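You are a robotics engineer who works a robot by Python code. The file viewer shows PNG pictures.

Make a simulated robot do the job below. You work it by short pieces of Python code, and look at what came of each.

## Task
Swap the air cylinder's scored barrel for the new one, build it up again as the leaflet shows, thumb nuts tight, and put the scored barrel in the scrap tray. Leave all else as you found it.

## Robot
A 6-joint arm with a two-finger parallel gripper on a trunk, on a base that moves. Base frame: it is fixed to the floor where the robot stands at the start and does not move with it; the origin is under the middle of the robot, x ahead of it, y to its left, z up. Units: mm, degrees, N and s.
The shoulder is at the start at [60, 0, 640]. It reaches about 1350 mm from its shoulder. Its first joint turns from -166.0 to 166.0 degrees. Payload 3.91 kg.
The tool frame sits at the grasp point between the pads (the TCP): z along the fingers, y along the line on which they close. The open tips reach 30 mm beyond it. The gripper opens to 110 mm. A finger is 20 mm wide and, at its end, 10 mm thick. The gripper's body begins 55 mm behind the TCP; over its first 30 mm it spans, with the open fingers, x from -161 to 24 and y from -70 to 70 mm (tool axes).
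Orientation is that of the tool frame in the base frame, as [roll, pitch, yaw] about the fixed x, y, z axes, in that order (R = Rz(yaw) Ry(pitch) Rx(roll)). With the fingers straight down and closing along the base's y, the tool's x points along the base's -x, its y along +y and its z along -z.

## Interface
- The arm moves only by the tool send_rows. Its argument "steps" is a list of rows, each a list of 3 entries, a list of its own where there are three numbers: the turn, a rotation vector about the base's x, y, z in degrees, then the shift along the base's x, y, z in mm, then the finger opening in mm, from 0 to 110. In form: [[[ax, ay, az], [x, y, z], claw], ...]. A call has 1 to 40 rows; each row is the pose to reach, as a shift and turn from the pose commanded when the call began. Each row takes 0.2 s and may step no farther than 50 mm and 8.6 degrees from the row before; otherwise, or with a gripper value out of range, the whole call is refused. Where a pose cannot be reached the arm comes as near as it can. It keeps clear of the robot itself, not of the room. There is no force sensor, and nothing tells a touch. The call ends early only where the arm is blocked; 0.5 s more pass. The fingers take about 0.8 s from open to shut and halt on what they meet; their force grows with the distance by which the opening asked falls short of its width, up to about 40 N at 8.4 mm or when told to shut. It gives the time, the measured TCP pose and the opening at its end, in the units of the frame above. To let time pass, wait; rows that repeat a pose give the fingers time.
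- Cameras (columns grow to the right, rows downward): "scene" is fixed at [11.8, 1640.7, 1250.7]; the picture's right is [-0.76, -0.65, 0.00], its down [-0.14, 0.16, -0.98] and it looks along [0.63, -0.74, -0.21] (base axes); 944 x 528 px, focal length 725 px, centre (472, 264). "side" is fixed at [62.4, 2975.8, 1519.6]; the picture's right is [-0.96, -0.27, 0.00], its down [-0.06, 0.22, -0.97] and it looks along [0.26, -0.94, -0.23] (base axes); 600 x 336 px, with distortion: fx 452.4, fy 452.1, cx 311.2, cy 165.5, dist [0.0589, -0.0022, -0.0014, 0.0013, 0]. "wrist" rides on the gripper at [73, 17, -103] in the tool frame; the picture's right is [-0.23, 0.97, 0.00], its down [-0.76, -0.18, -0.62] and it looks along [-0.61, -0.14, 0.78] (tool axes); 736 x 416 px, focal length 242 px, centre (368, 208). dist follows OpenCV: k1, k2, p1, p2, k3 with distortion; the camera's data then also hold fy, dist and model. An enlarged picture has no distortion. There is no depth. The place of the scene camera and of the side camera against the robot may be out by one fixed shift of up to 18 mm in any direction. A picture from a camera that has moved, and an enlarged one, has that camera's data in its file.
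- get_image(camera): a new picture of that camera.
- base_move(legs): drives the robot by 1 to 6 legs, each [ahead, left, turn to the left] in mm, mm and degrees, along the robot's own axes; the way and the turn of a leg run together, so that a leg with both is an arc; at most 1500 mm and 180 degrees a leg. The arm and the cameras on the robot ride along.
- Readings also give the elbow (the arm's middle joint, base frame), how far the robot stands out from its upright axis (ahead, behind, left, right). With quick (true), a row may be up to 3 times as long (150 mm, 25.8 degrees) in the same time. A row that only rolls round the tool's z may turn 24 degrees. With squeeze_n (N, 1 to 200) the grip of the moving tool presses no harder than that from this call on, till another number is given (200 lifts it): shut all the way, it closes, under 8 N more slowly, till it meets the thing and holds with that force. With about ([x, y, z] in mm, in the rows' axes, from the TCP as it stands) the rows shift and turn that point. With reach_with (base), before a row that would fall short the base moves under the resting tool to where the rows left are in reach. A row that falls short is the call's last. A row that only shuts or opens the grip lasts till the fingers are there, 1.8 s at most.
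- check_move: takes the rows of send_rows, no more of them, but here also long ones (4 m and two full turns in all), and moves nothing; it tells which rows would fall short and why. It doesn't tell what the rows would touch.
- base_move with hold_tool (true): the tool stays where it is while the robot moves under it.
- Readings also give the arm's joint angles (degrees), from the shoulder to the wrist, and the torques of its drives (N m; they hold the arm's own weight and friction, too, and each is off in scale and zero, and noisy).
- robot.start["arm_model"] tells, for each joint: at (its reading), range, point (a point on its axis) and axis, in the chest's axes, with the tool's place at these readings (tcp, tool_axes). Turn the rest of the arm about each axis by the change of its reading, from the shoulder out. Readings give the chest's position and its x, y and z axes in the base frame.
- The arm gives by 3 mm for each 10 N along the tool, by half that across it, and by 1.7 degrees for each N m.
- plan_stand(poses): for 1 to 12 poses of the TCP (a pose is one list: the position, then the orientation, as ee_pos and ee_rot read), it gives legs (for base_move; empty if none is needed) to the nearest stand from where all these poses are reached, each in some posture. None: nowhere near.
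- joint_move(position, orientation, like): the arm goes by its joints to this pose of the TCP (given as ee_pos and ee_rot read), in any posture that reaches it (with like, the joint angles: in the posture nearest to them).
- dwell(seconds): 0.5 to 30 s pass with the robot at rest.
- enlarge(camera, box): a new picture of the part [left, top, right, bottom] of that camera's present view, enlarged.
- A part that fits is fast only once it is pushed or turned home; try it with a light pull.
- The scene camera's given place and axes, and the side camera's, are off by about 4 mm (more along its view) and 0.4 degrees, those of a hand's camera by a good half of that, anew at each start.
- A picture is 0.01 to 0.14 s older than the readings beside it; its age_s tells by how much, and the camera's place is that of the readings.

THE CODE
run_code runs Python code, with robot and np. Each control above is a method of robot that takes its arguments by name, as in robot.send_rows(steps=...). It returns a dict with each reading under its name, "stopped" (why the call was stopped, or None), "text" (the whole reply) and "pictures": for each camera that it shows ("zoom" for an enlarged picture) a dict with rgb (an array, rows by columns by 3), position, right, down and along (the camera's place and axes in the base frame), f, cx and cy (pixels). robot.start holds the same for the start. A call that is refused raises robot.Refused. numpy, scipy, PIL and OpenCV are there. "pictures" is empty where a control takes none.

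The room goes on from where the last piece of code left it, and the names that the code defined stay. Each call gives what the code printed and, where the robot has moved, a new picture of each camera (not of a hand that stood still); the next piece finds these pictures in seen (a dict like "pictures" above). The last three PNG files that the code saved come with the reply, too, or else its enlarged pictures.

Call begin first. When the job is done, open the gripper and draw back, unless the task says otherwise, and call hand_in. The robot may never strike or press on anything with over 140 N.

Request:
begin()

```text
The code runs in /workdir/runs/start0.
time: 0.0
ee_pos: [199.6, 561.0, 1113.8]
ee_rot: [-179.9, -0.1, 180.0]
width: 110.0
joint angles: [-76.2, -1.4, 0.0, 87.2, 0.0, 94.2, 76.2]
joint torques: [0.93, -24.78, -1.71, -20.56, -0.25, 0.0, -0.11]
elbow: [68.5, 29.8, 1234.5]
robot x, y, heading: [0.9, 1.8, -0.1]
stands out: [362.0, 305.0, 630.0, 305.0]
chest position: [59.6, 0.5, 639.2]
chest axes: [[1.0, 0.0, -0.0014], [0.0, 1.0, -0.0019], [0.0014, 0.0019, 1.0]]
at 0 s; pictures: scene, wrist, side
```

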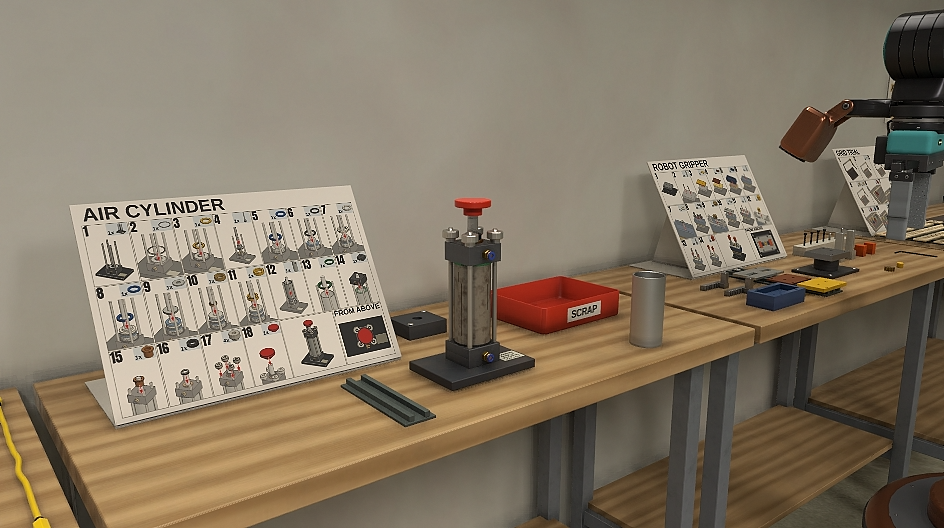

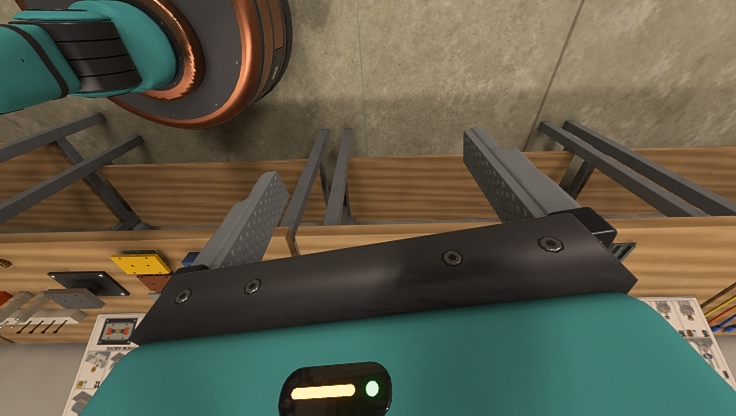

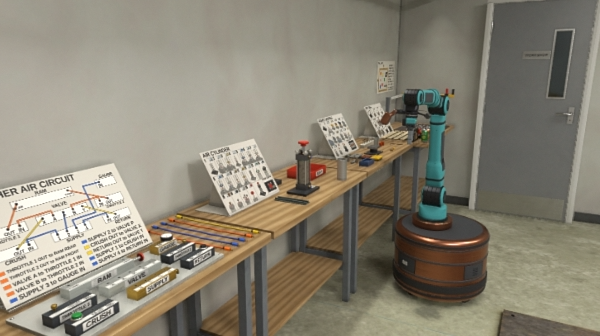

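```python
from PIL import Image
import cv2
def save(p,name):
    Image.fromarray(np.asarray(p['rgb']).astype(np.uint8)).save(name)
print({k:v for k,v in robot.start.items() if k not in('pictures',)})
r=robot.enlarge(camera='scene',box=[60,180,240,310]); save(r['pictures']['zoom'],'a.png')
r=robot.enlarge(camera='scene',box=[220,180,400,310]); save(r['pictures']['zoom'],'b.png')
r=robot.enlarge(camera='scene',box=[390,185,560,400]); save(r['pictures']['zoom'],'c.png')
print({k:v for k,v in r['pictures']['zoom'].items() if k!='rgb'}, r['pictures']['zoom']['rgb'].shape)
```

```text
{'stopped': None, 'text': 'time: 0.0\nee_pos: [199.6, 561.0, 1113.8]\nee_rot: [-179.9, -0.1, 180.0]\nwidth: 110.0\njoint angles: [-76.2, -1.4, 0.0, 87.2, 0.0, 94.2, 76.2]\njoint torques: [0.93, -24.78, -1.71, -20.56, -0.25, 0.0, -0.11]\nelbow: [68.5, 29.8, 1234.5]\nrobot x, y, heading: [0.9, 1.8, -0.1]\nstands out: [362.0, 305.0, 630.0, 305.0]\nchest position: [59.6, 0.5, 639.2]\nchest axes: [[1.0, 0.0, -0.0014], [0.0, 1.0, -0.0019], [0.0014, 0.0019, 1.0]]', 'time': 0.0, 'ee_pos': [199.6, 561.0, 1113.8], 'ee_rot': [-179.9, -0.1, 180.0], 'width': 110.0, 'joint angles': [-76.2, -1.4, 0.0, 87.2, 0.0, 94.2, 76.2], 'joint torques': [0.93, -24.78, -1.71, -20.56, -0.25, 0.0, -0.11], 'elbow': [68.5, 29.8, 1234.5], 'robot x, y, heading': [0.9, 1.8, -0.1], 'stands out': [362.0, 305.0, 630.0, 305.0], 'chest position': [59.6, 0.5, 639.2], 'chest axes': [[1.0, 0.0, -0.0014], [0.0, 1.0, -0.0019], [0.0014, 0.0019, 1.0]], 'arm_model': {'at': [-76.21, -1.39, 0.0, 87.16, -0.01, 94.17, 76.22], 'range': [[-164.0, 164.0], [-84.0, 118.0], [0.0, 0.0], [2.0, 147.0], [-164.0, 164.0], [-115.0, 115.0], [-172.0, 172.0]], 'point': [[-0.7, -0.9, -149.4], [-0.9, -1.2, 0.6], [-2.2, -5.7, 178.4], [5.8, 28.6, 594.4], [46.6, 194.8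, 653.8], [135.0, 555.1, 682.1], [135.1, 555.3, 612.1]], 'axis': [[0.0014, 0.0019, -1.0], [-0.9712, 0.2384, -0.0009], [0.0, 0.0, 0.0], [-0.9712, 0.2384, -0.0009], [0.2376, 0.9684, 0.0759], [-0.9712, 0.2384, -0.0011], [0.0018, 0.0028, -1.0]], 'slides': [False, False, False, False, False, False, False], 'tcp': [135.4, 555.7, 477.1], 'tool_axes': [[-1.0, 0.0002, -0.0018], [0.0002, 1.0, 0.0028], [0.0018, 0.0028, -1.0]]}}
{'position': array([  11.8, 1640.7, 1250.7]), 'right': array([-0.7602, -0.6497,  0.    ]), 'down': array([-0.1387,  0.1623, -0.977 ]), 'along': array([ 0.6347, -0.7427, -0.2135]), 'f': 1781.3, 'cx': 464.6, 'cy': 194.0, 'age_s': 0.118} (528, 944, 3)
at 0 s; pictures: a.png, b.png, c.png
```

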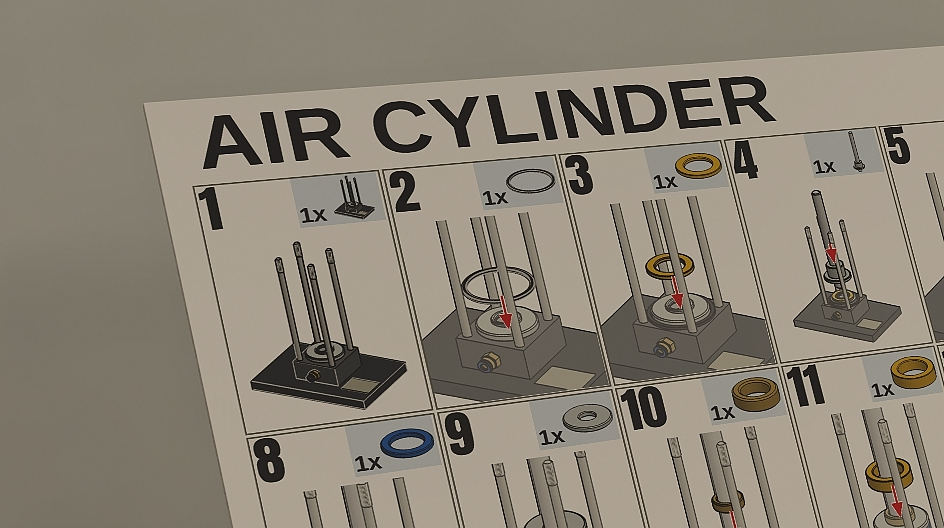

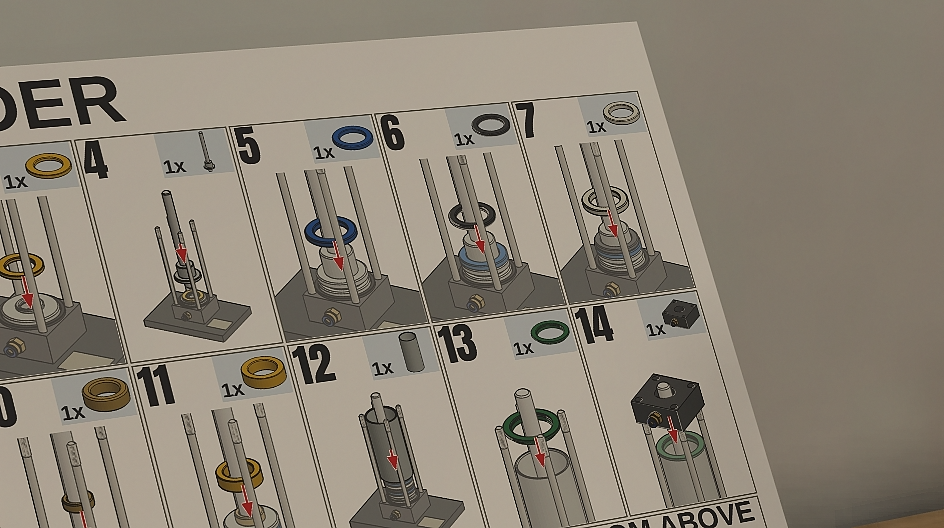

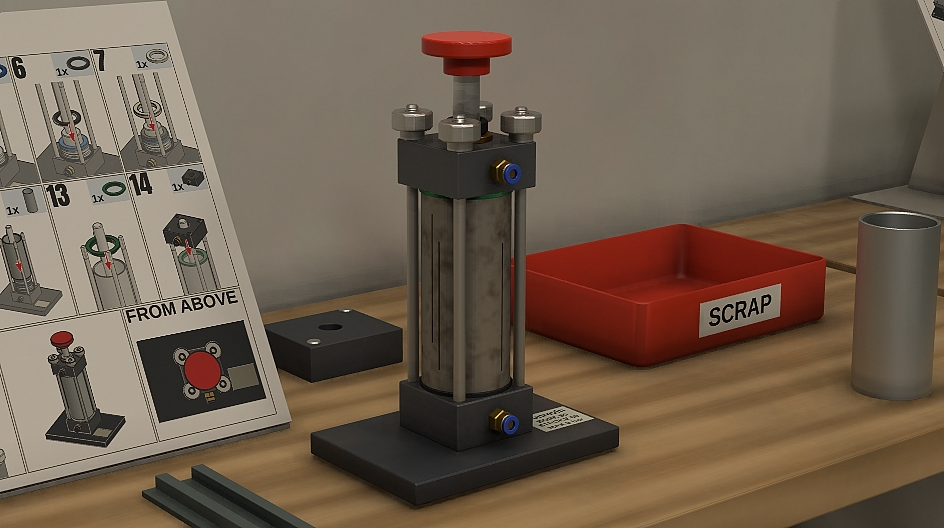

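```python
r=robot.enlarge(camera='scene',box=[100,335,260,425]); save(r['pictures']['zoom'],'a.png')
r=robot.enlarge(camera='scene',box=[240,290,400,390]); save(r['pictures']['zoom'],'b.png')
r=robot.enlarge(camera='scene',box=[400,190,555,277]); save(r['pictures']['zoom'],'c.png')
```

```text
at 0 s; pictures: a.png, b.png, c.png
```

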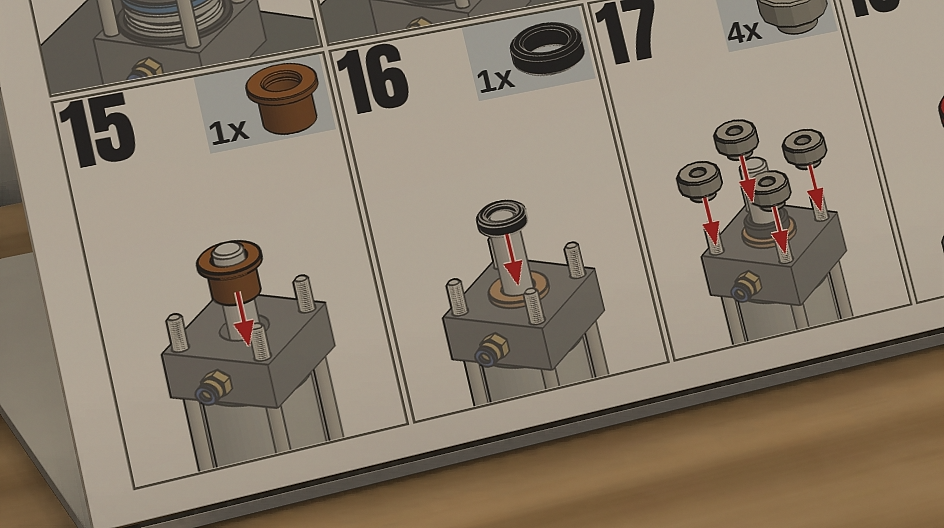

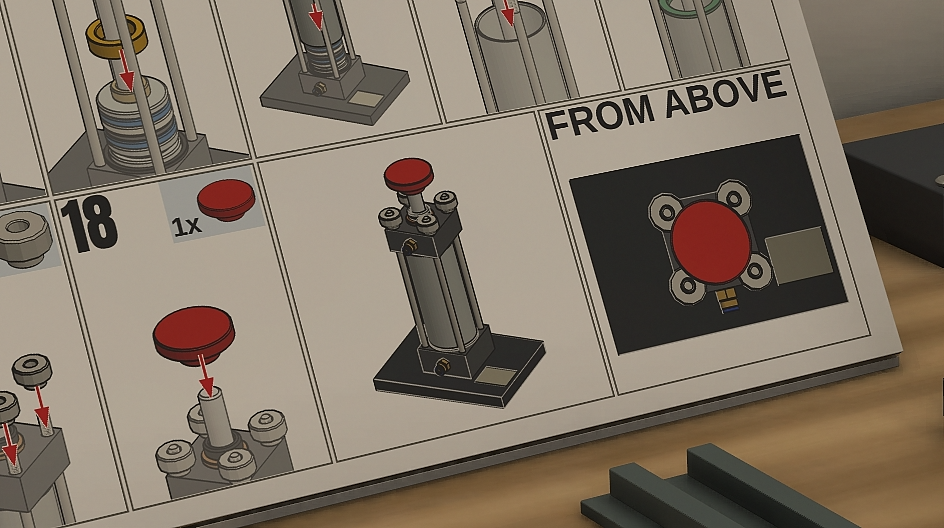

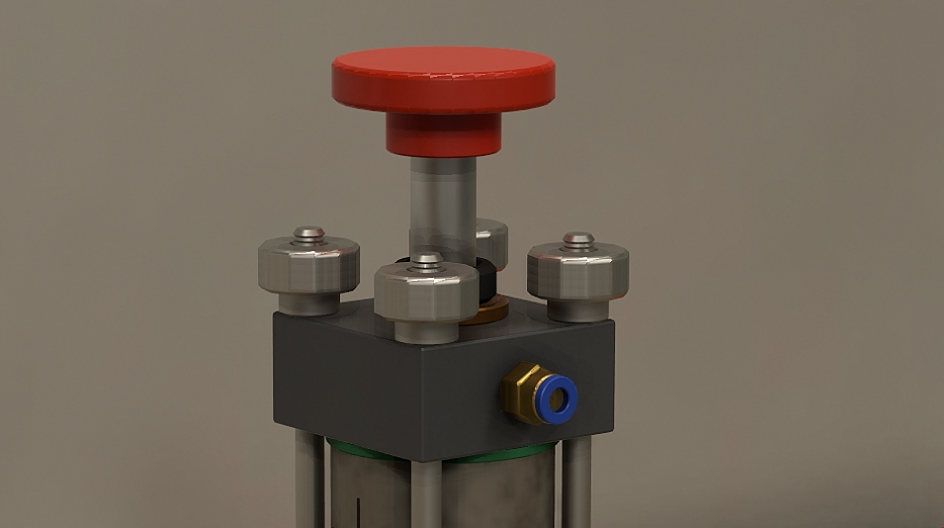

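```python
r=robot.enlarge(camera='scene',box=[90,270,250,360]); save(r['pictures']['zoom'],'a.png')
r=robot.enlarge(camera='scene',box=[230,245,390,335]); save(r['pictures']['zoom'],'b.png')
r=robot.enlarge(camera='scene',box=[330,300,560,430]); save(r['pictures']['zoom'],'c.png')
```

```text
at 0 s; pictures: a.png, b.png, c.png
```

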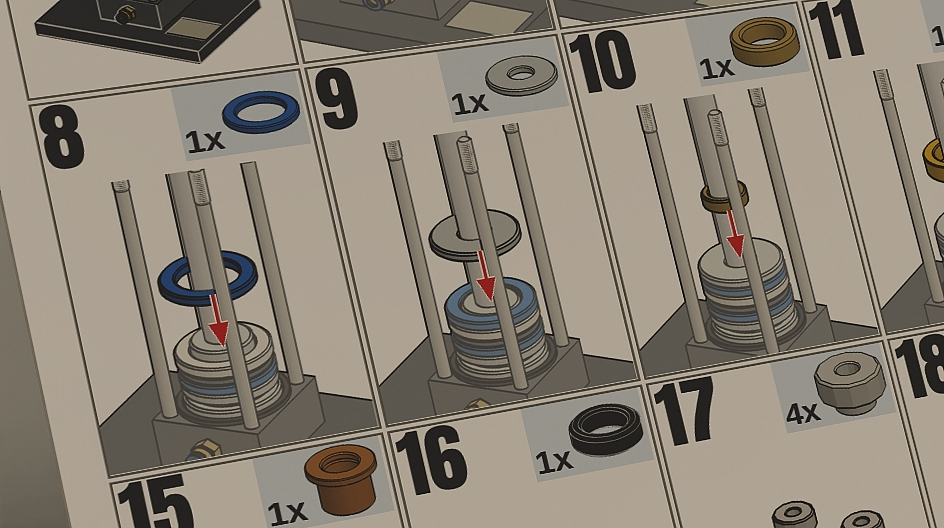

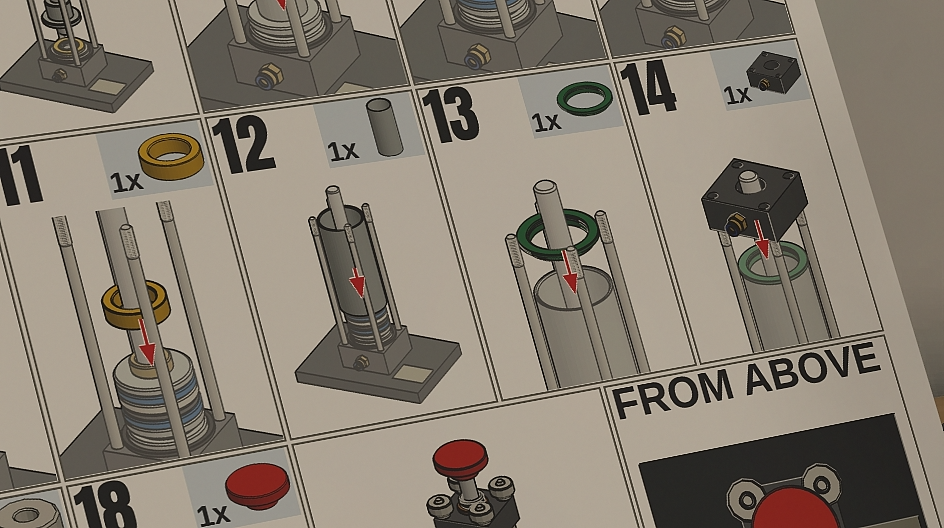

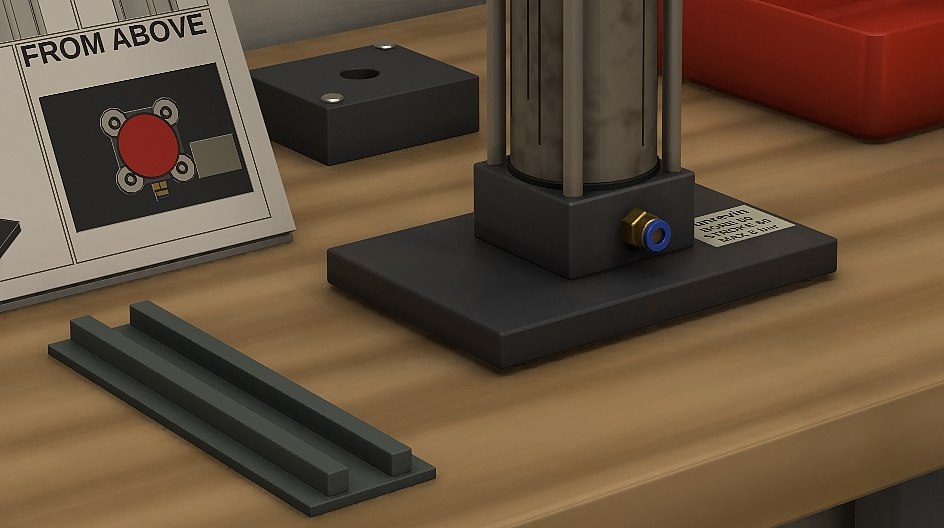

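```python
r=robot.enlarge(camera='side',box=[255,130,375,215]); zs=r['pictures']['zoom']; save(zs,'a.png')
print({k:v for k,v in zs.items() if k!='rgb'}, zs['rgb'].shape)
r=robot.enlarge(camera='scene',box=[700,0,944,260]); save(r['pictures']['zoom'],'b.png')
r=robot.enlarge(camera='scene',box=[330,185,700,435]); zc=r['pictures']['zoom']; save(zc,'c.png')
print({k:v for k,v in zc.items() if k!='rgb'})
for k,p in robot.start['pictures'].items(): print(k,{a:b for a,b in p.items() if a!='rgb'})
```

```text
{'position': array([  62.4, 2975.8, 1519.6]), 'right': array([-0.9631, -0.2693,  0.    ]), 'down': array([-0.0612,  0.2187, -0.9739]), 'along': array([ 0.2622, -0.9379, -0.2271]), 'f': 1767.3, 'cx': 285.1, 'cy': 138.5, 'age_s': 0.117} (332, 600, 3)
{'position': array([  11.8, 1640.7, 1250.7]), 'right': array([-0.7602, -0.6497,  0.    ]), 'down': array([-0.1387,  0.1623, -0.977 ]), 'along': array([ 0.6347, -0.7427, -0.2135]), 'f': 1531.9, 'cx': 381.2, 'cy': 166.8, 'age_s': 0.118}
scene {'position': array([  11.8, 1640.7, 1250.7]), 'right': array([-0.7602, -0.6497,  0.    ]), 'down': array([-0.1387,  0.1623, -0.977 ]), 'along': array([ 0.6347, -0.7427, -0.2135]), 'f': 725.3, 'cx': 472.0, 'cy': 264.0, 'age_s': 0.118}
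wrist {'position': array([ 125.7,  575.9, 1217.3]), 'right': array([ 0.2286,  0.9735, -0.0027]), 'down': array([ 0.7626, -0.1773,  0.622 ]), 'along': array([ 0.6051, -0.1443, -0.7829]), 'f': 242.1, 'cx': 368.0, 'cy': 208.0, 'age_s': 0.122}
side {'position': array([  62.4, 2975.8, 1519.6]), 'right': array([-0.9631, -0.2693,  0.    ]), 'down': array([-0.0612,  0.2187, -0.9739]), 'along': array([ 0.2622, -0.9379, -0.2271]), 'f': 452.4, 'cx': 311.2, 'cy': 165.5, 'fy': 452.1, 'dist': array([ 0.0589, -0.0022, -0.0014,  0.0013,  0.    ]), 'model': 'radial', 'age_s': 0.117}
at 0 s; pictures: a.png, b.png, c.png
```

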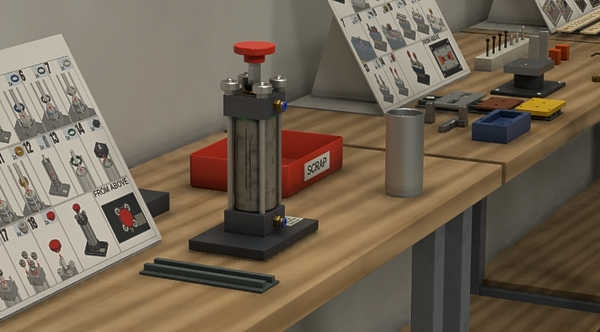

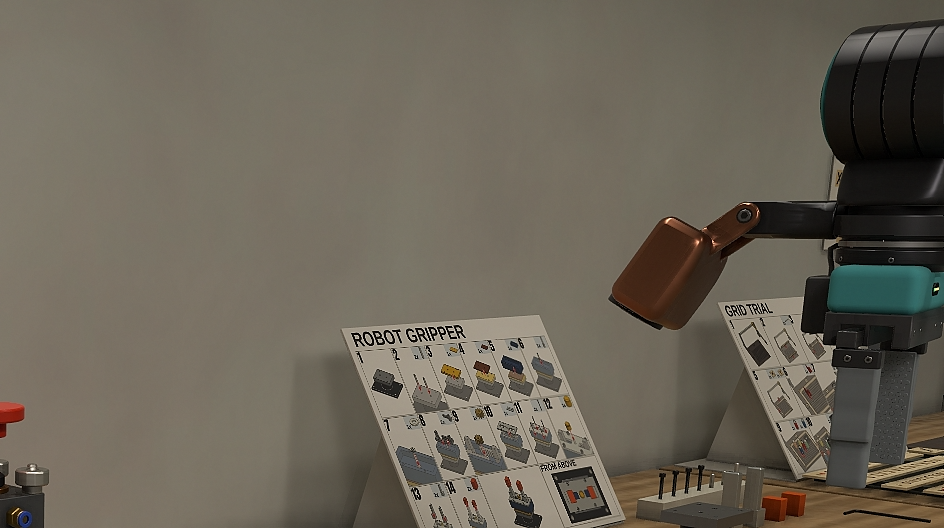

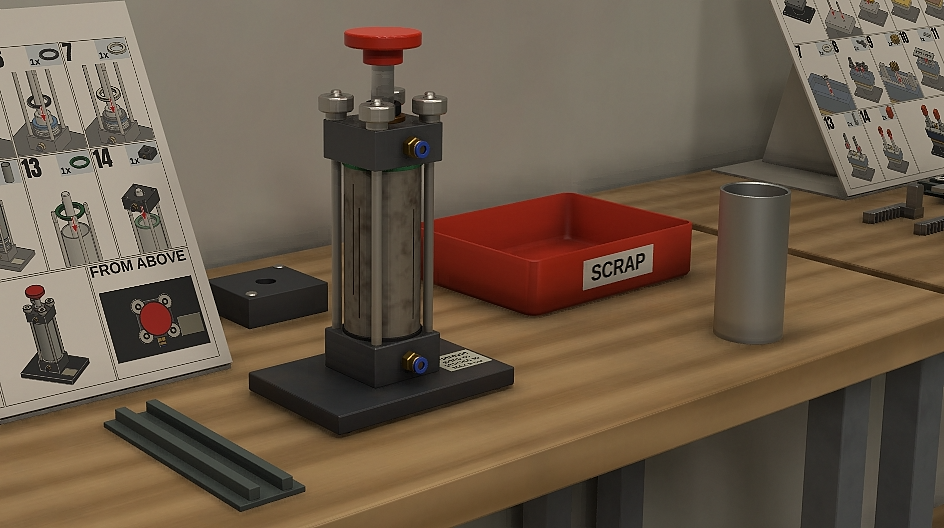

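```python
from scipy.spatial.transform import Rotation as Rot
def ray(p,u,v):
    d=np.array(p['along'])+(u-p['cx'])/p['f']*np.array(p['right'])+(v-p['cy'])/p['f']*np.array(p['down'])
    return np.array(p['position'],float), d/np.linalg.norm(d)
def proj(p,X):
    d=np.asarray(X,float)-p['position']
    z=d@p['along']
    return np.stack([p['cx']+p['f']*(d@p['right'])/z, p['cy']+p['f']*(d@p['down'])/z],-1)
def tri(*obs):
    A=np.zeros((3,3));b=np.zeros(3);rs=[]
    for p,u,v in obs:
        o,d=ray(p,u,v);M=np.eye(3)-np.outer(d,d);A+=M;b+=M@o;rs.append((o,M))
    X=np.linalg.solve(A,b)
    return X.round(1),[round(float(np.linalg.norm(M@(X-o))),1) for o,M in rs]
def onz(p,u,v,z):
    o,d=ray(p,u,v);return (o+d*(z-o[2])/d[2]).round(1)
print('knob top',tri((zc,383,32),(zs,254,44)))
print('barrel top',tri((zc,755,189),(zs,404,113)))
print('port up',tri((zc,422,150),(zs,284,106)))
print('port lo',tri((zc,420,365),(zs,284,222)))
print('plate corner',tri((zc,338,417),(zs,264,250)))
print('plate corner2',tri((zc,514,367),(zs,319,221)))
print('plate corner3',tri((zc,249,373),(zs,189,240)))
print('rack corner',tri((zc,253,508),(zs,262,292)))
print('rack corner',tri((zc,104,424),(zs,139,272)))
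```

```text
knob top (array([ 705.1,  826.6, 1117.6]), [3.8, 3.8])
barrel top (array([570.2, 518.4, 970.1]), [3.6, 3.6])
port up (array([ 661.9,  836.4, 1040.5]), [3.8, 3.8])
port lo (array([659.7, 841. , 886.8]), [4.2, 4.2])
plate corner (array([662.1, 925.1, 872.7]), [4.4, 4.4])
plate corner2 (array([632.3, 765. , 870.2]), [3.5, 3.5])
plate corner3 (array([770. , 901.5, 871.1]), [3.9, 3.9])
rack corner (array([ 632.2, 1035.3,  854.8]), [4.2, 4.2])
rack corner (array([ 797.1, 1014.1,  859.4]), [4.2, 4.2])
at 0 s; pictures: none, as the robot has not moved
```

```python
sc=robot.start['pictures']['scene']
for uv in [(95,503),(755,329),(35,383),(640,264),(570,378)]: print(uv,onz(sc,*uv,853))
r=robot.joint_move(position=[400,100,1230],orientation=[180,0,180])
print(r['text'])
```

```text
(95, 503) [ 742.8 1379.6  853. ]
(755, 329) [442.  343.9 853. ]
(35, 383) [1150.2 1295.3  853. ]
(640, 264) [866.1 -23.1 853. ]
(570, 378) [564.6 768.5 853. ]
time: 5.4
ee_pos: [400.4, 99.9, 1228.9]
ee_rot: [-179.9, -0.1, 180.0]
width: 110.0
joint angles: [-16.6, -19.1, 0.0, 90.2, -0.1, 108.9, 16.5]
joint torques: [0.49, -4.89, -1.87, -18.74, -0.08, -0.05, -0.1]
elbow: [-81.7, -43.0, 1214.8]
robot x, y, heading: [0.9, 1.8, -0.1]
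stands out: [563.0, 305.0, 305.0, 305.0]
chest position: [61.6, 1.1, 639.0]
chest axes: [[1.0, 0.0, -0.0012], [0.0, 1.0, -0.0001], [0.0012, 0.0001, 1.0]]
at 5 s; pictures: scene, wrist, side
```

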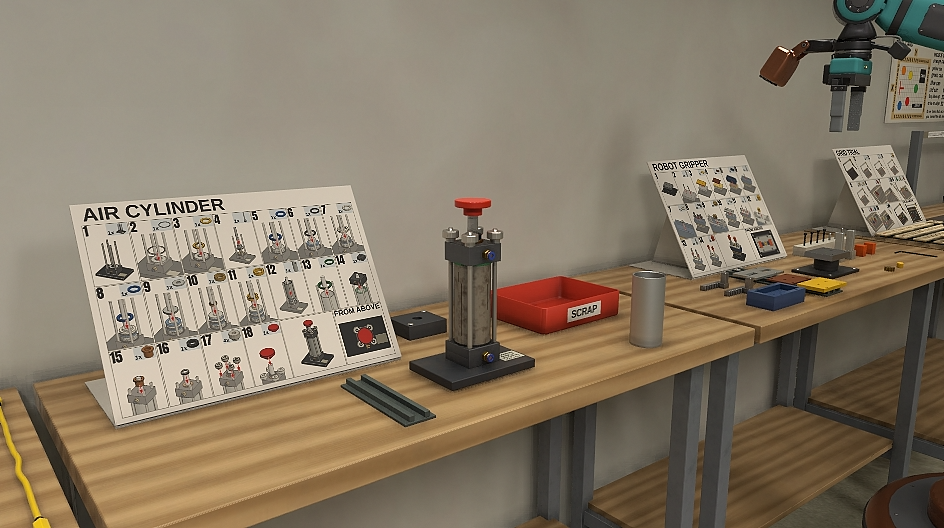

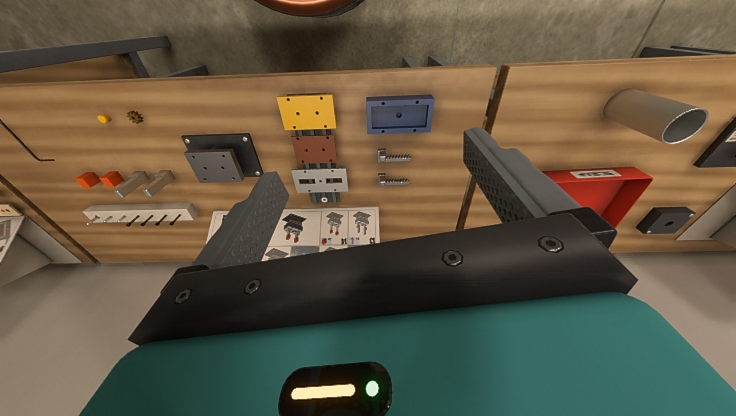

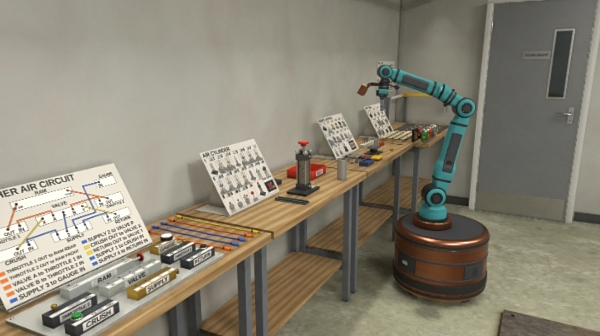

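```python
r=robot.base_move(legs=[[117,950,0],[0,0,-16]])
print(r['text'])
```

```text
time: 11.2
ee_pos: [524.8, 928.2, 1230.6]
ee_rot: [180.0, -0.1, 164.4]
width: 110.0
joint angles: [-16.5, -19.0, 0.0, 90.2, 0.0, 108.9, 16.5]
joint torques: [0.27, -5.18, -1.77, -18.99, -0.18, -0.09, -0.05]
elbow: [19.4, 918.9, 1215.0]
robot x, y, heading: [114.2, 935.4, -15.7]
stands out: [563.0, 305.0, 305.0, 305.0]
chest position: [171.7, 923.4, 639.7]
chest axes: [[0.9633, -0.2684, -0.0013], [0.2684, 0.9633, 0.0], [0.0012, -0.0004, 1.0]]
at 11 s; pictures: scene, wrist, side
```

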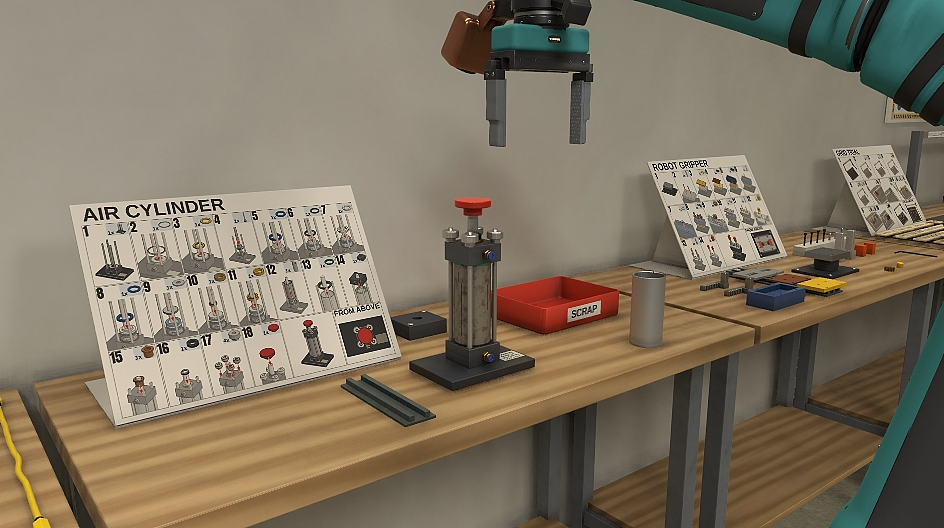

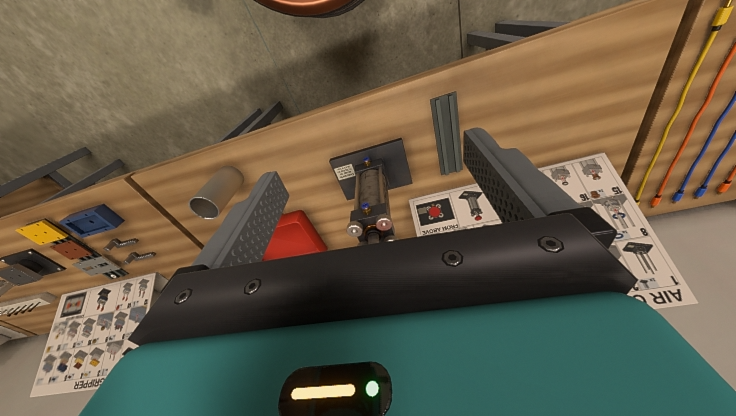

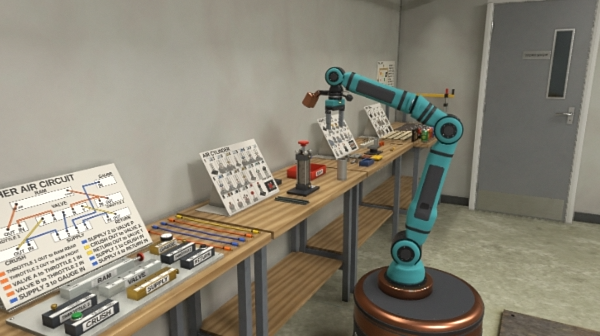

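```python
import time, pickle
print('leaflet top right',tri((sc,352,186),(dict(robot.start['pictures']['side']),252,139)))
print('leaflet top left',tri((sc,70,206),(dict(robot.start['pictures']['side']),199,153)))
print('leaflet bottom right',onz(sc,401,358,853),'left',onz(sc,115,427,853))
class S: pass
S.p=np.array(r['ee_pos']); S.R=Rot.from_euler('xyz',[180,0,r['ee_rot'][2]],degrees=True); S.w=110; S.last=r; S.log=[]
S.R=Rot.from_euler('xyz',r['ee_rot'],degrees=True)
def down(yaw): return Rot.from_euler('xyz',[180,0,yaw],degrees=True)
def mR(r): return Rot.from_euler('xyz',r['ee_rot'],degrees=True)
def rep(r,tag=''):
    e=np.array(r['ee_pos'])-S.p; er=(mR(r)*S.R.inv()).as_rotvec(degrees=True)
    print(tag,'t',r['time'],'pos',r['ee_pos'],'rot',r['ee_rot'],'w',r['width'],'err',e.round(1),er.round(2),'j',r['joint angles'],'tq',r['joint torques'],'STOP:'+str(r['stopped']) if r['stopped'] else '')
def rows_for(path):
    return [[[float(x) for x in (R*S.R.inv()).as_rotvec(degrees=True)],[float(x) for x in (np.array(p)-S.p)],float(w)] for p,R,w in path]
def run(path,quiet=False,tag='',**kw):
    r=None
    for i in range(0,len(path),40):
        part=path[i:i+40]
        r=robot.send_rows(steps=rows_for(part),**kw)
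        S.p=np.array(part[-1][0],float);S.R=part[-1][1];S.w=part[-1][2];S.last=r
        S.log.append((S.p.copy(),S.R,{k:v for k,v in r.items() if k!='pictures'}))
        if r['stopped']:
            rep(r,tag); print(r['text']); raise RuntimeError('stopped')
    if not quiet: rep(r,tag)
    return r
def seg(p0,R0,p1,R1,w,v=30,a=6):
    p0=np.array(p0,float);p1=np.array(p1,float)
    rv=(R1*R0.inv()).as_rotvec()
    n=max(1,int(np.ceil(np.linalg.norm(p1-p0)/v-1e-9)),int(np.ceil(np.degrees(np.linalg.norm(rv))/a-1e-9)))
    return [(p0+(p1-p0)*k/n,Rot.from_rotvec(rv*k/n)*R0,w) for k in range(1,n+1)]
def go(p=None,R=None,w=None,v=30,a=6,hold=0,**kw):
    p=S.p if p is None else np.array(p,float)
    if R is None: R=S.R
    elif not isinstance(R,Rot): R=down(R)
    w=S.w if w is None else w
    path=seg(S.p,S.R,p,R,w,v,a); path+= [path[-1]]*hold
    return run(path,**kw)
def grip(w,**kw):
    return run([(S.p,S.R,w)],**kw)
def zoom(cam,box,name=None):
    z=robot.enlarge(camera=cam,box=[int(b) for b in box])['pictures']['zoom']
    if name: save(z,name)
    return z
r=go([705,827,1220],169)
print(r['text'])
```

```text
leaflet top right (array([ 984.8,  821.2, 1117. ]), [2.4, 2.4])
leaflet top left (array([1048.5, 1255.7, 1123. ]), [3.9, 3.9])
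leaflet bottom right [819.9 871.2 853. ] left [ 909.7 1285.8  853. ]
 t 13.2 pos [703.8, 824.0, 1218.6] rot [179.9, -0.4, 168.8] w 110.0 err [-1.2 -3.  -1.4] [ 0.18  0.37 -0.2 ] j [-5.3, -2.0, 0.0, 76.4, 0.1, 105.8, 0.9] tq [0.31, -22.41, -1.89, -19.82, -0.16, -0.1, -0.07] 
time: 13.2
ee_pos: [703.8, 824.0, 1218.6]
ee_rot: [179.9, -0.4, 168.8]
width: 110.0
joint angles: [-5.3, -2.0, 0.0, 76.4, 0.1, 105.8, 0.9]
joint torques: [0.31, -22.41, -1.89, -19.82, -0.16, -0.1, -0.07]
elbow: [197.7, 918.2, 1234.5]
joints allow a turn about the tool's z of: [150.0, -150.0]
robot x, y, heading: [114.1, 935.4, -15.7]
stands out: [764.0, 305.0, 305.0, 305.0]
chest position: [172.7, 921.7, 639.2]
chest axes: [[0.9633, -0.2684, -0.0026], [0.2684, 0.9633, -0.0002], [0.0026, -0.0006, 1.0]]
at 13 s; pictures: scene, wrist, side
```

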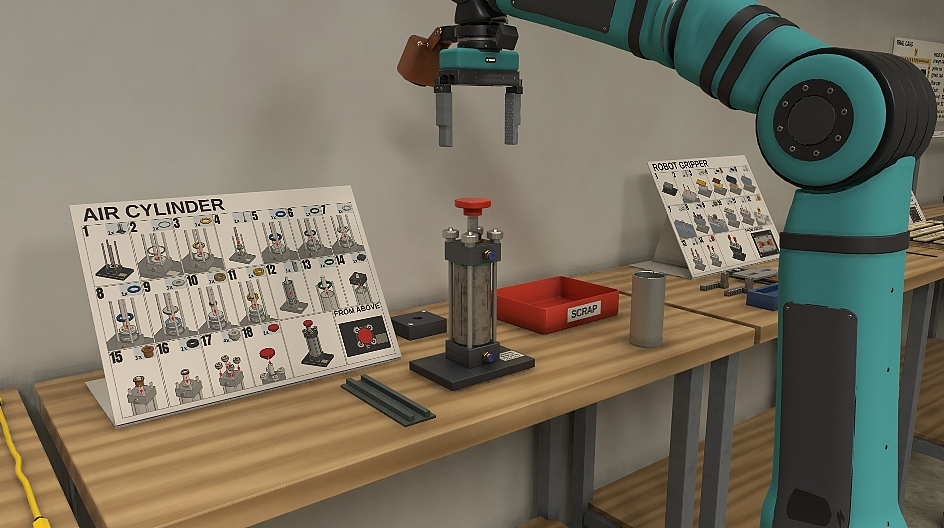

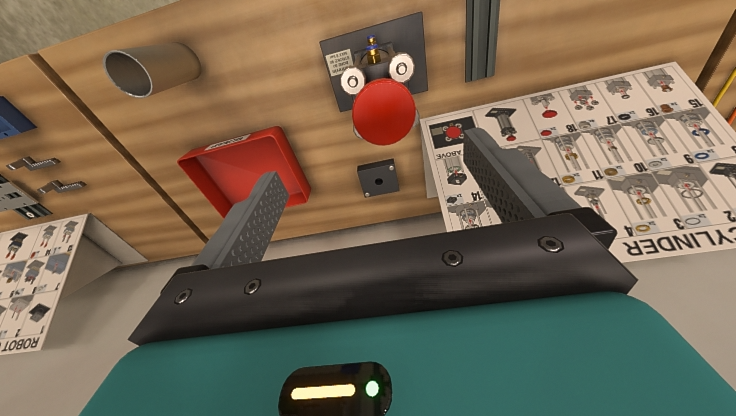

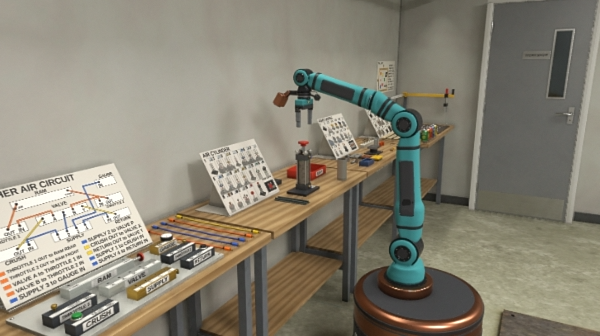

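```python
import datetime; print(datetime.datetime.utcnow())
views=[]
def snap(tag=''):
    r=robot.get_image(camera='wrist')
    z=zoom('wrist',[205,0,565,204])
    zs_=zoom('scene',[330,20,640,195])
    v=dict(tag=tag,cmd_p=S.p.copy(),cmd_R=S.R,p=np.array(r['ee_pos']),R=mR(r),full=r['pictures']['wrist'],z=z,sc=zs_,w=r['width'],j=r['joint angles'])
    views.append(v);return v
t0=time.time()
snap()
for p,yaw in [([705,827,1190],169),([745,790,1200],169),([690,880,1210],169),([705,827,1200],214),([705,827,1200],259),([705,827,1200],304),([705,827,1200],200),([705,827,1200],124),([705,827,1200],79),([705,827,1200],34),([705,827,1250],150),([705,827,1220],169)]:
    go(p,yaw,hold=1); snap()
print(time.time()-t0)
save(views[1]['z'],'a.png');save(views[5]['z'],'b.png');save(views[1]['sc'],'c.png')
print({k:v for k,v in views[1]['z'].items() if k!='rgb'},views[1]['z']['rgb'].shape)
```

```text
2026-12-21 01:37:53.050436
Traceback (most recent call last):
  File "code9", line 11, in <module>
    snap()
    ~~~~^^
  File "code9", line 8, in snap
    v=dict(tag=tag,cmd_p=S.p.copy(),cmd_R=S.R,p=np.array(r['ee_pos']),R=mR(r),full=r['pictures']['wrist'],z=z,sc=zs_,w=r['width'],j=r['joint angles'])
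                                                         ~^^^^^^^^^^
KeyError: 'ee_pos'
at 13 s; pictures: 021_zoom.png, 022_zoom.png
```

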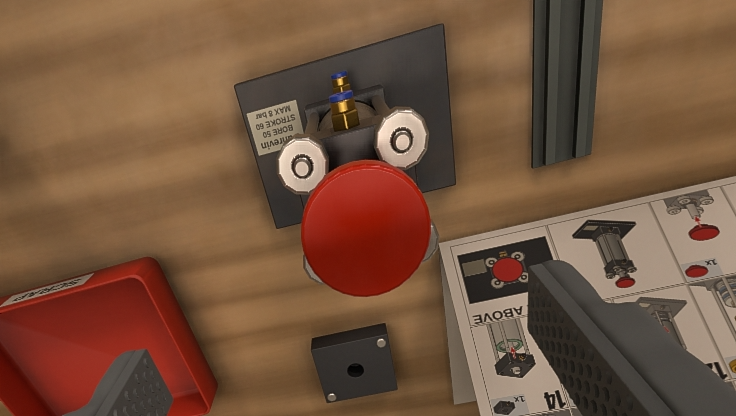

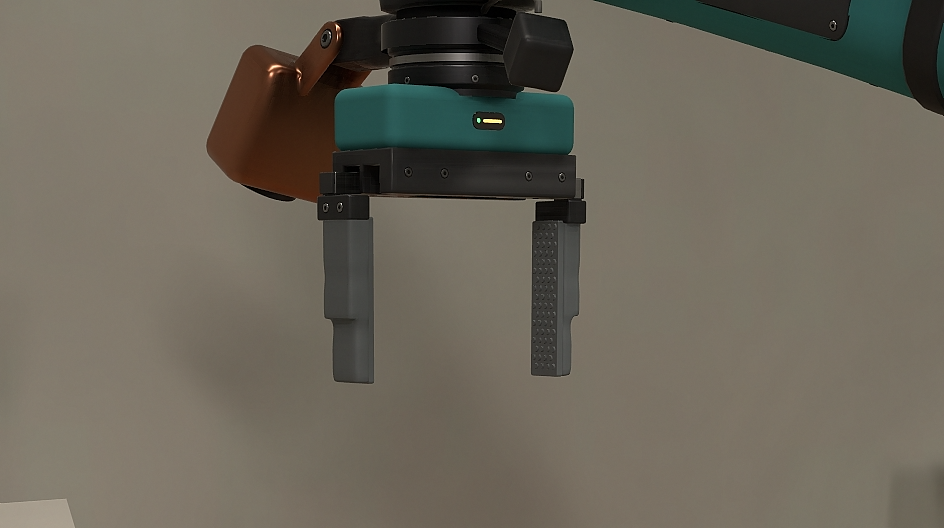

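```python
views=[]
def snap(tag=''):
    f=robot.get_image(camera='wrist')['pictures']['wrist']; r=S.last
    z=zoom('wrist',[205,0,565,204])
    zs_=zoom('scene',[330,20,640,195])
    v=dict(tag=tag,cmd_p=S.p.copy(),cmd_R=S.R,p=np.array(r['ee_pos']),R=mR(r),full=f,z=z,sc=zs_,w=r['width'],j=r['joint angles'])
    views.append(v);return v
t0=time.time()
snap()
for p,yaw in [([705,827,1190],169),([745,790,1200],169),([690,880,1210],169),([705,827,1200],214),([705,827,1200],259),([705,827,1200],304),([705,827,1200],200),([705,827,1200],124),([705,827,1200],79),([705,827,1200],34),([705,827,1250],150),([705,827,1220],169)]:
    go(p,yaw,hold=1); snap()
print(time.time()-t0)
save(views[1]['z'],'a.png');save(views[5]['z'],'b.png');save(views[5]['sc'],'c.png')
print({k:v for k,v in views[1]['z'].items() if k!='rgb'},views[1]['z']['rgb'].shape)
for v in views:
    f=v['full']; Rm=v['R'].as_matrix()
    print((Rm.T@(f['position']-v['p'])).round(2),(Rm.T@f['along']).round(4),(Rm.T@f['right']).round(4),(f['position']-v['z']['position']).round(2))
```

```text
t 14.0 pos [704.3, 825.1, 1188.4] rot [180.0, -0.4, 168.8] w 110.0 err [-0.7 -1.9 -1.6] [ 0.08  0.39 -0.2 ] j [-5.3, -3.0, 0.0, 80.7, 0.0, 102.4, 1.0] tq [0.36, -22.36, -1.77, -19.73, -0.16, -0.11, -0.08] 
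 t 14.9 pos [744.3, 788.0, 1199.3] rot [179.9, -0.4, 168.8] w 110.0 err [-0.7 -2.  -0.7] [ 0.18  0.37 -0.2 ] j [-2.4, 1.9, 0.0, 74.2, 0.1, 103.9, -1.9] tq [0.33, -27.09, -1.54, -19.47, -0.15, -0.12, -0.1] 
 t 16.3 pos [689.7, 878.2, 1209.8] rot [180.0, -0.4, 168.8] w 110.0 err [-0.3 -1.8 -0.2] [ 0.08  0.39 -0.2 ] j [-10.8, -4.4, 0.0, 80.0, 0.0, 104.5, 6.5] tq [1.2, -20.93, -1.82, -20.02, -0.06, 0.06, -0.08] 
 t 18.4 pos [703.5, 827.0, 1199.6] rot [179.8, -0.1, -145.9] w 110.0 err [-1.5  0.  -0.4] [0.11 0.19 0.1 ] j [-5.4, -2.7, 0.0, 79.3, 0.0, 103.4, -44.1] tq [1.26, -21.46, -1.67, -19.73, -0.07, -0.08, -0.05] 
 t 20.5 pos [705.5, 826.4, 1198.0] rot [179.8, -0.2, -100.8] w 110.0 err [ 0.5 -0.6 -2. ] [-0.16  0.23  0.2 ] j [-5.5, -2.6, 0.0, 79.2, -0.2, 103.4, -89.3] tq [1.13, -22.46, -1.77, -19.49, 0.06, 0.21, -0.05] 
 t 22.8 pos [705.1, 825.9, 1198.2] rot [180.0, 0.0, -55.9] w 110.0 err [ 0.1 -1.1 -1.8] [-0.  -0.   0.1] j [-5.4, -2.7, 0.0, 79.2, 0.0, 103.3, -134.3] tq [1.2, -22.09, -1.62, -19.74, -0.01, 0.32, -0.07] 
 t 27.0 pos [704.3, 826.1, 1198.3] rot [179.9, -0.2, -160.4] w 110.0 err [-0.7 -0.9 -1.7] [ 0.03  0.22 -0.4 ] j [-5.4, -2.7, 0.0, 79.2, 0.0, 103.5, -29.9] tq [0.92, -22.93, -1.65, -19.45, -0.05, -0.08, -0.14] 
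 t 30.1 pos [704.4, 826.2, 1198.4] rot [-179.9, 0.0, 124.0] w 110.0 err [-0.6 -0.8 -1.6] [-0.06  0.08  0.  ] j [-5.5, -2.7, 0.0, 79.3, -0.1, 103.3, 45.9] tq [0.41, -22.87, -1.75, -19.98, -0.24, -0.04, -0.15] 
 t 32.1 pos [704.5, 826.6, 1197.9] rot [-180.0, 0.1, 78.9] w 110.0 err [-0.5 -0.4 -2.1] [-0.1   0.02 -0.1 ] j [-5.4, -2.7, 0.0, 79.3, 0.0, 103.3, 90.9] tq [0.33, -22.09, -1.58, -19.89, -0.32, 0.18, -0.11] 
 t 34.1 pos [705.1, 826.4, 1199.7] rot [-179.9, 0.1, 34.0] w 110.0 err [ 0.1 -0.6 -0.3] [ 0.03  0.14 -0.  ] j [-5.5, -2.7, 0.0, 79.3, 0.0, 103.3, 135.9] tq [0.93, -22.2, -1.8, -19.86, -0.14, 0.29, -0.09] 
 t 38.9 pos [705.6, 826.3, 1249.6] rot [179.9, 0.0, 150.0] w 110.0 err [ 0.6 -0.7 -0.4] [ 0.09 -0.05 -0.  ] j [-5.4, -0.8, 0.0, 71.7, 0.1, 109.1, 19.9] tq [1.07, -24.17, -1.54, -19.19, -0.14, 0.04, -0.08] 
 t 40.3 pos [704.2, 826.3, 1218.6] rot [-180.0, 0.2, 169.2] w 110.0 err [-0.8 -0.7 -1.4] [-0.04 -0.2   0.2 ] j [-5.4, -2.1, 0.0, 76.5, 0.0, 105.3, 0.6] tq [0.28, -22.26, -1.53, -19.69, -0.12, -0.07, -0.06] 
32.77171301841736
{'position': array([ 637.1,  855.5, 1291.6]), 'right': array([ 0.4127,  0.9108, -0.0012]), 'down': array([ 0.7155, -0.3235,  0.6192]), 'along': array([ 0.5636, -0.2563, -0.7853]), 'f': 493.6, 'cx': 333.3, 'cy': 424.2, 'age_s': 0.129} (416, 736, 3)
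[  72.98   18.09 -103.06] [-0.6079 -0.1419  0.7812] [-2.27e-01  9.74e-01  3.00e-04] [0. 0. 0.]
[  72.54   16.77 -102.7 ] [-0.6081 -0.1419  0.7811] [-2.279e-01  9.736e-01 -4.000e-04] [0. 0. 0.]
[  72.99   17.07 -104.56] [-0.6086 -0.1422  0.7806] [-0.229   0.9734 -0.0011] [0. 0. 0.]
[  71.22   17.33 -102.01] [-0.6086 -0.1427  0.7806] [-2.278e-01  9.737e-01  3.000e-04] [0. 0. 0.]
[  72.74   15.91 -103.32] [-0.6063 -0.143   0.7823] [-0.2296  0.9733 -0.    ] [0. 0. 0.]
[  72.94   15.23 -105.09] [-0.6073 -0.1405  0.782 ] [-2.257e-01  9.742e-01 -2.000e-04] [0. 0. 0.]
[  73.44   16.75 -103.7 ] [-0.6067 -0.1411  0.7822] [-0.2264  0.974   0.    ] [0. 0. 0.]
[  72.5    17.59 -103.02] [-0.6062 -0.1401  0.7829] [-2.253e-01  9.743e-01 -1.000e-04] [0. 0. 0.]
[  72.73   18.24 -103.63] [-0.6076 -0.1401  0.7817] [-0.2273  0.9738 -0.0021] [0. 0. 0.]
[  72.83   18.39 -103.33] [-0.6044 -0.1424  0.784 ] [-0.2268  0.9739  0.002 ] [0. 0. 0.]
[  73.79   16.06 -103.26] [-0.6067 -0.1405  0.7824] [-0.2267  0.974  -0.001 ] [0. 0. 0.]
[  72.55   17.65 -104.37] [-0.6054 -0.1419  0.7832] [-2.275e-01  9.737e-01  6.000e-04] [0. 0. 0.]
[  72.37   16.77 -103.45] [-0.6053 -0.1415  0.7832] [-2.273e-01  9.738e-01  1.000e-04] [0. 0. 0.]
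at 40 s; pictures: scene, wrist, side, a.png, b.png, c.png
```

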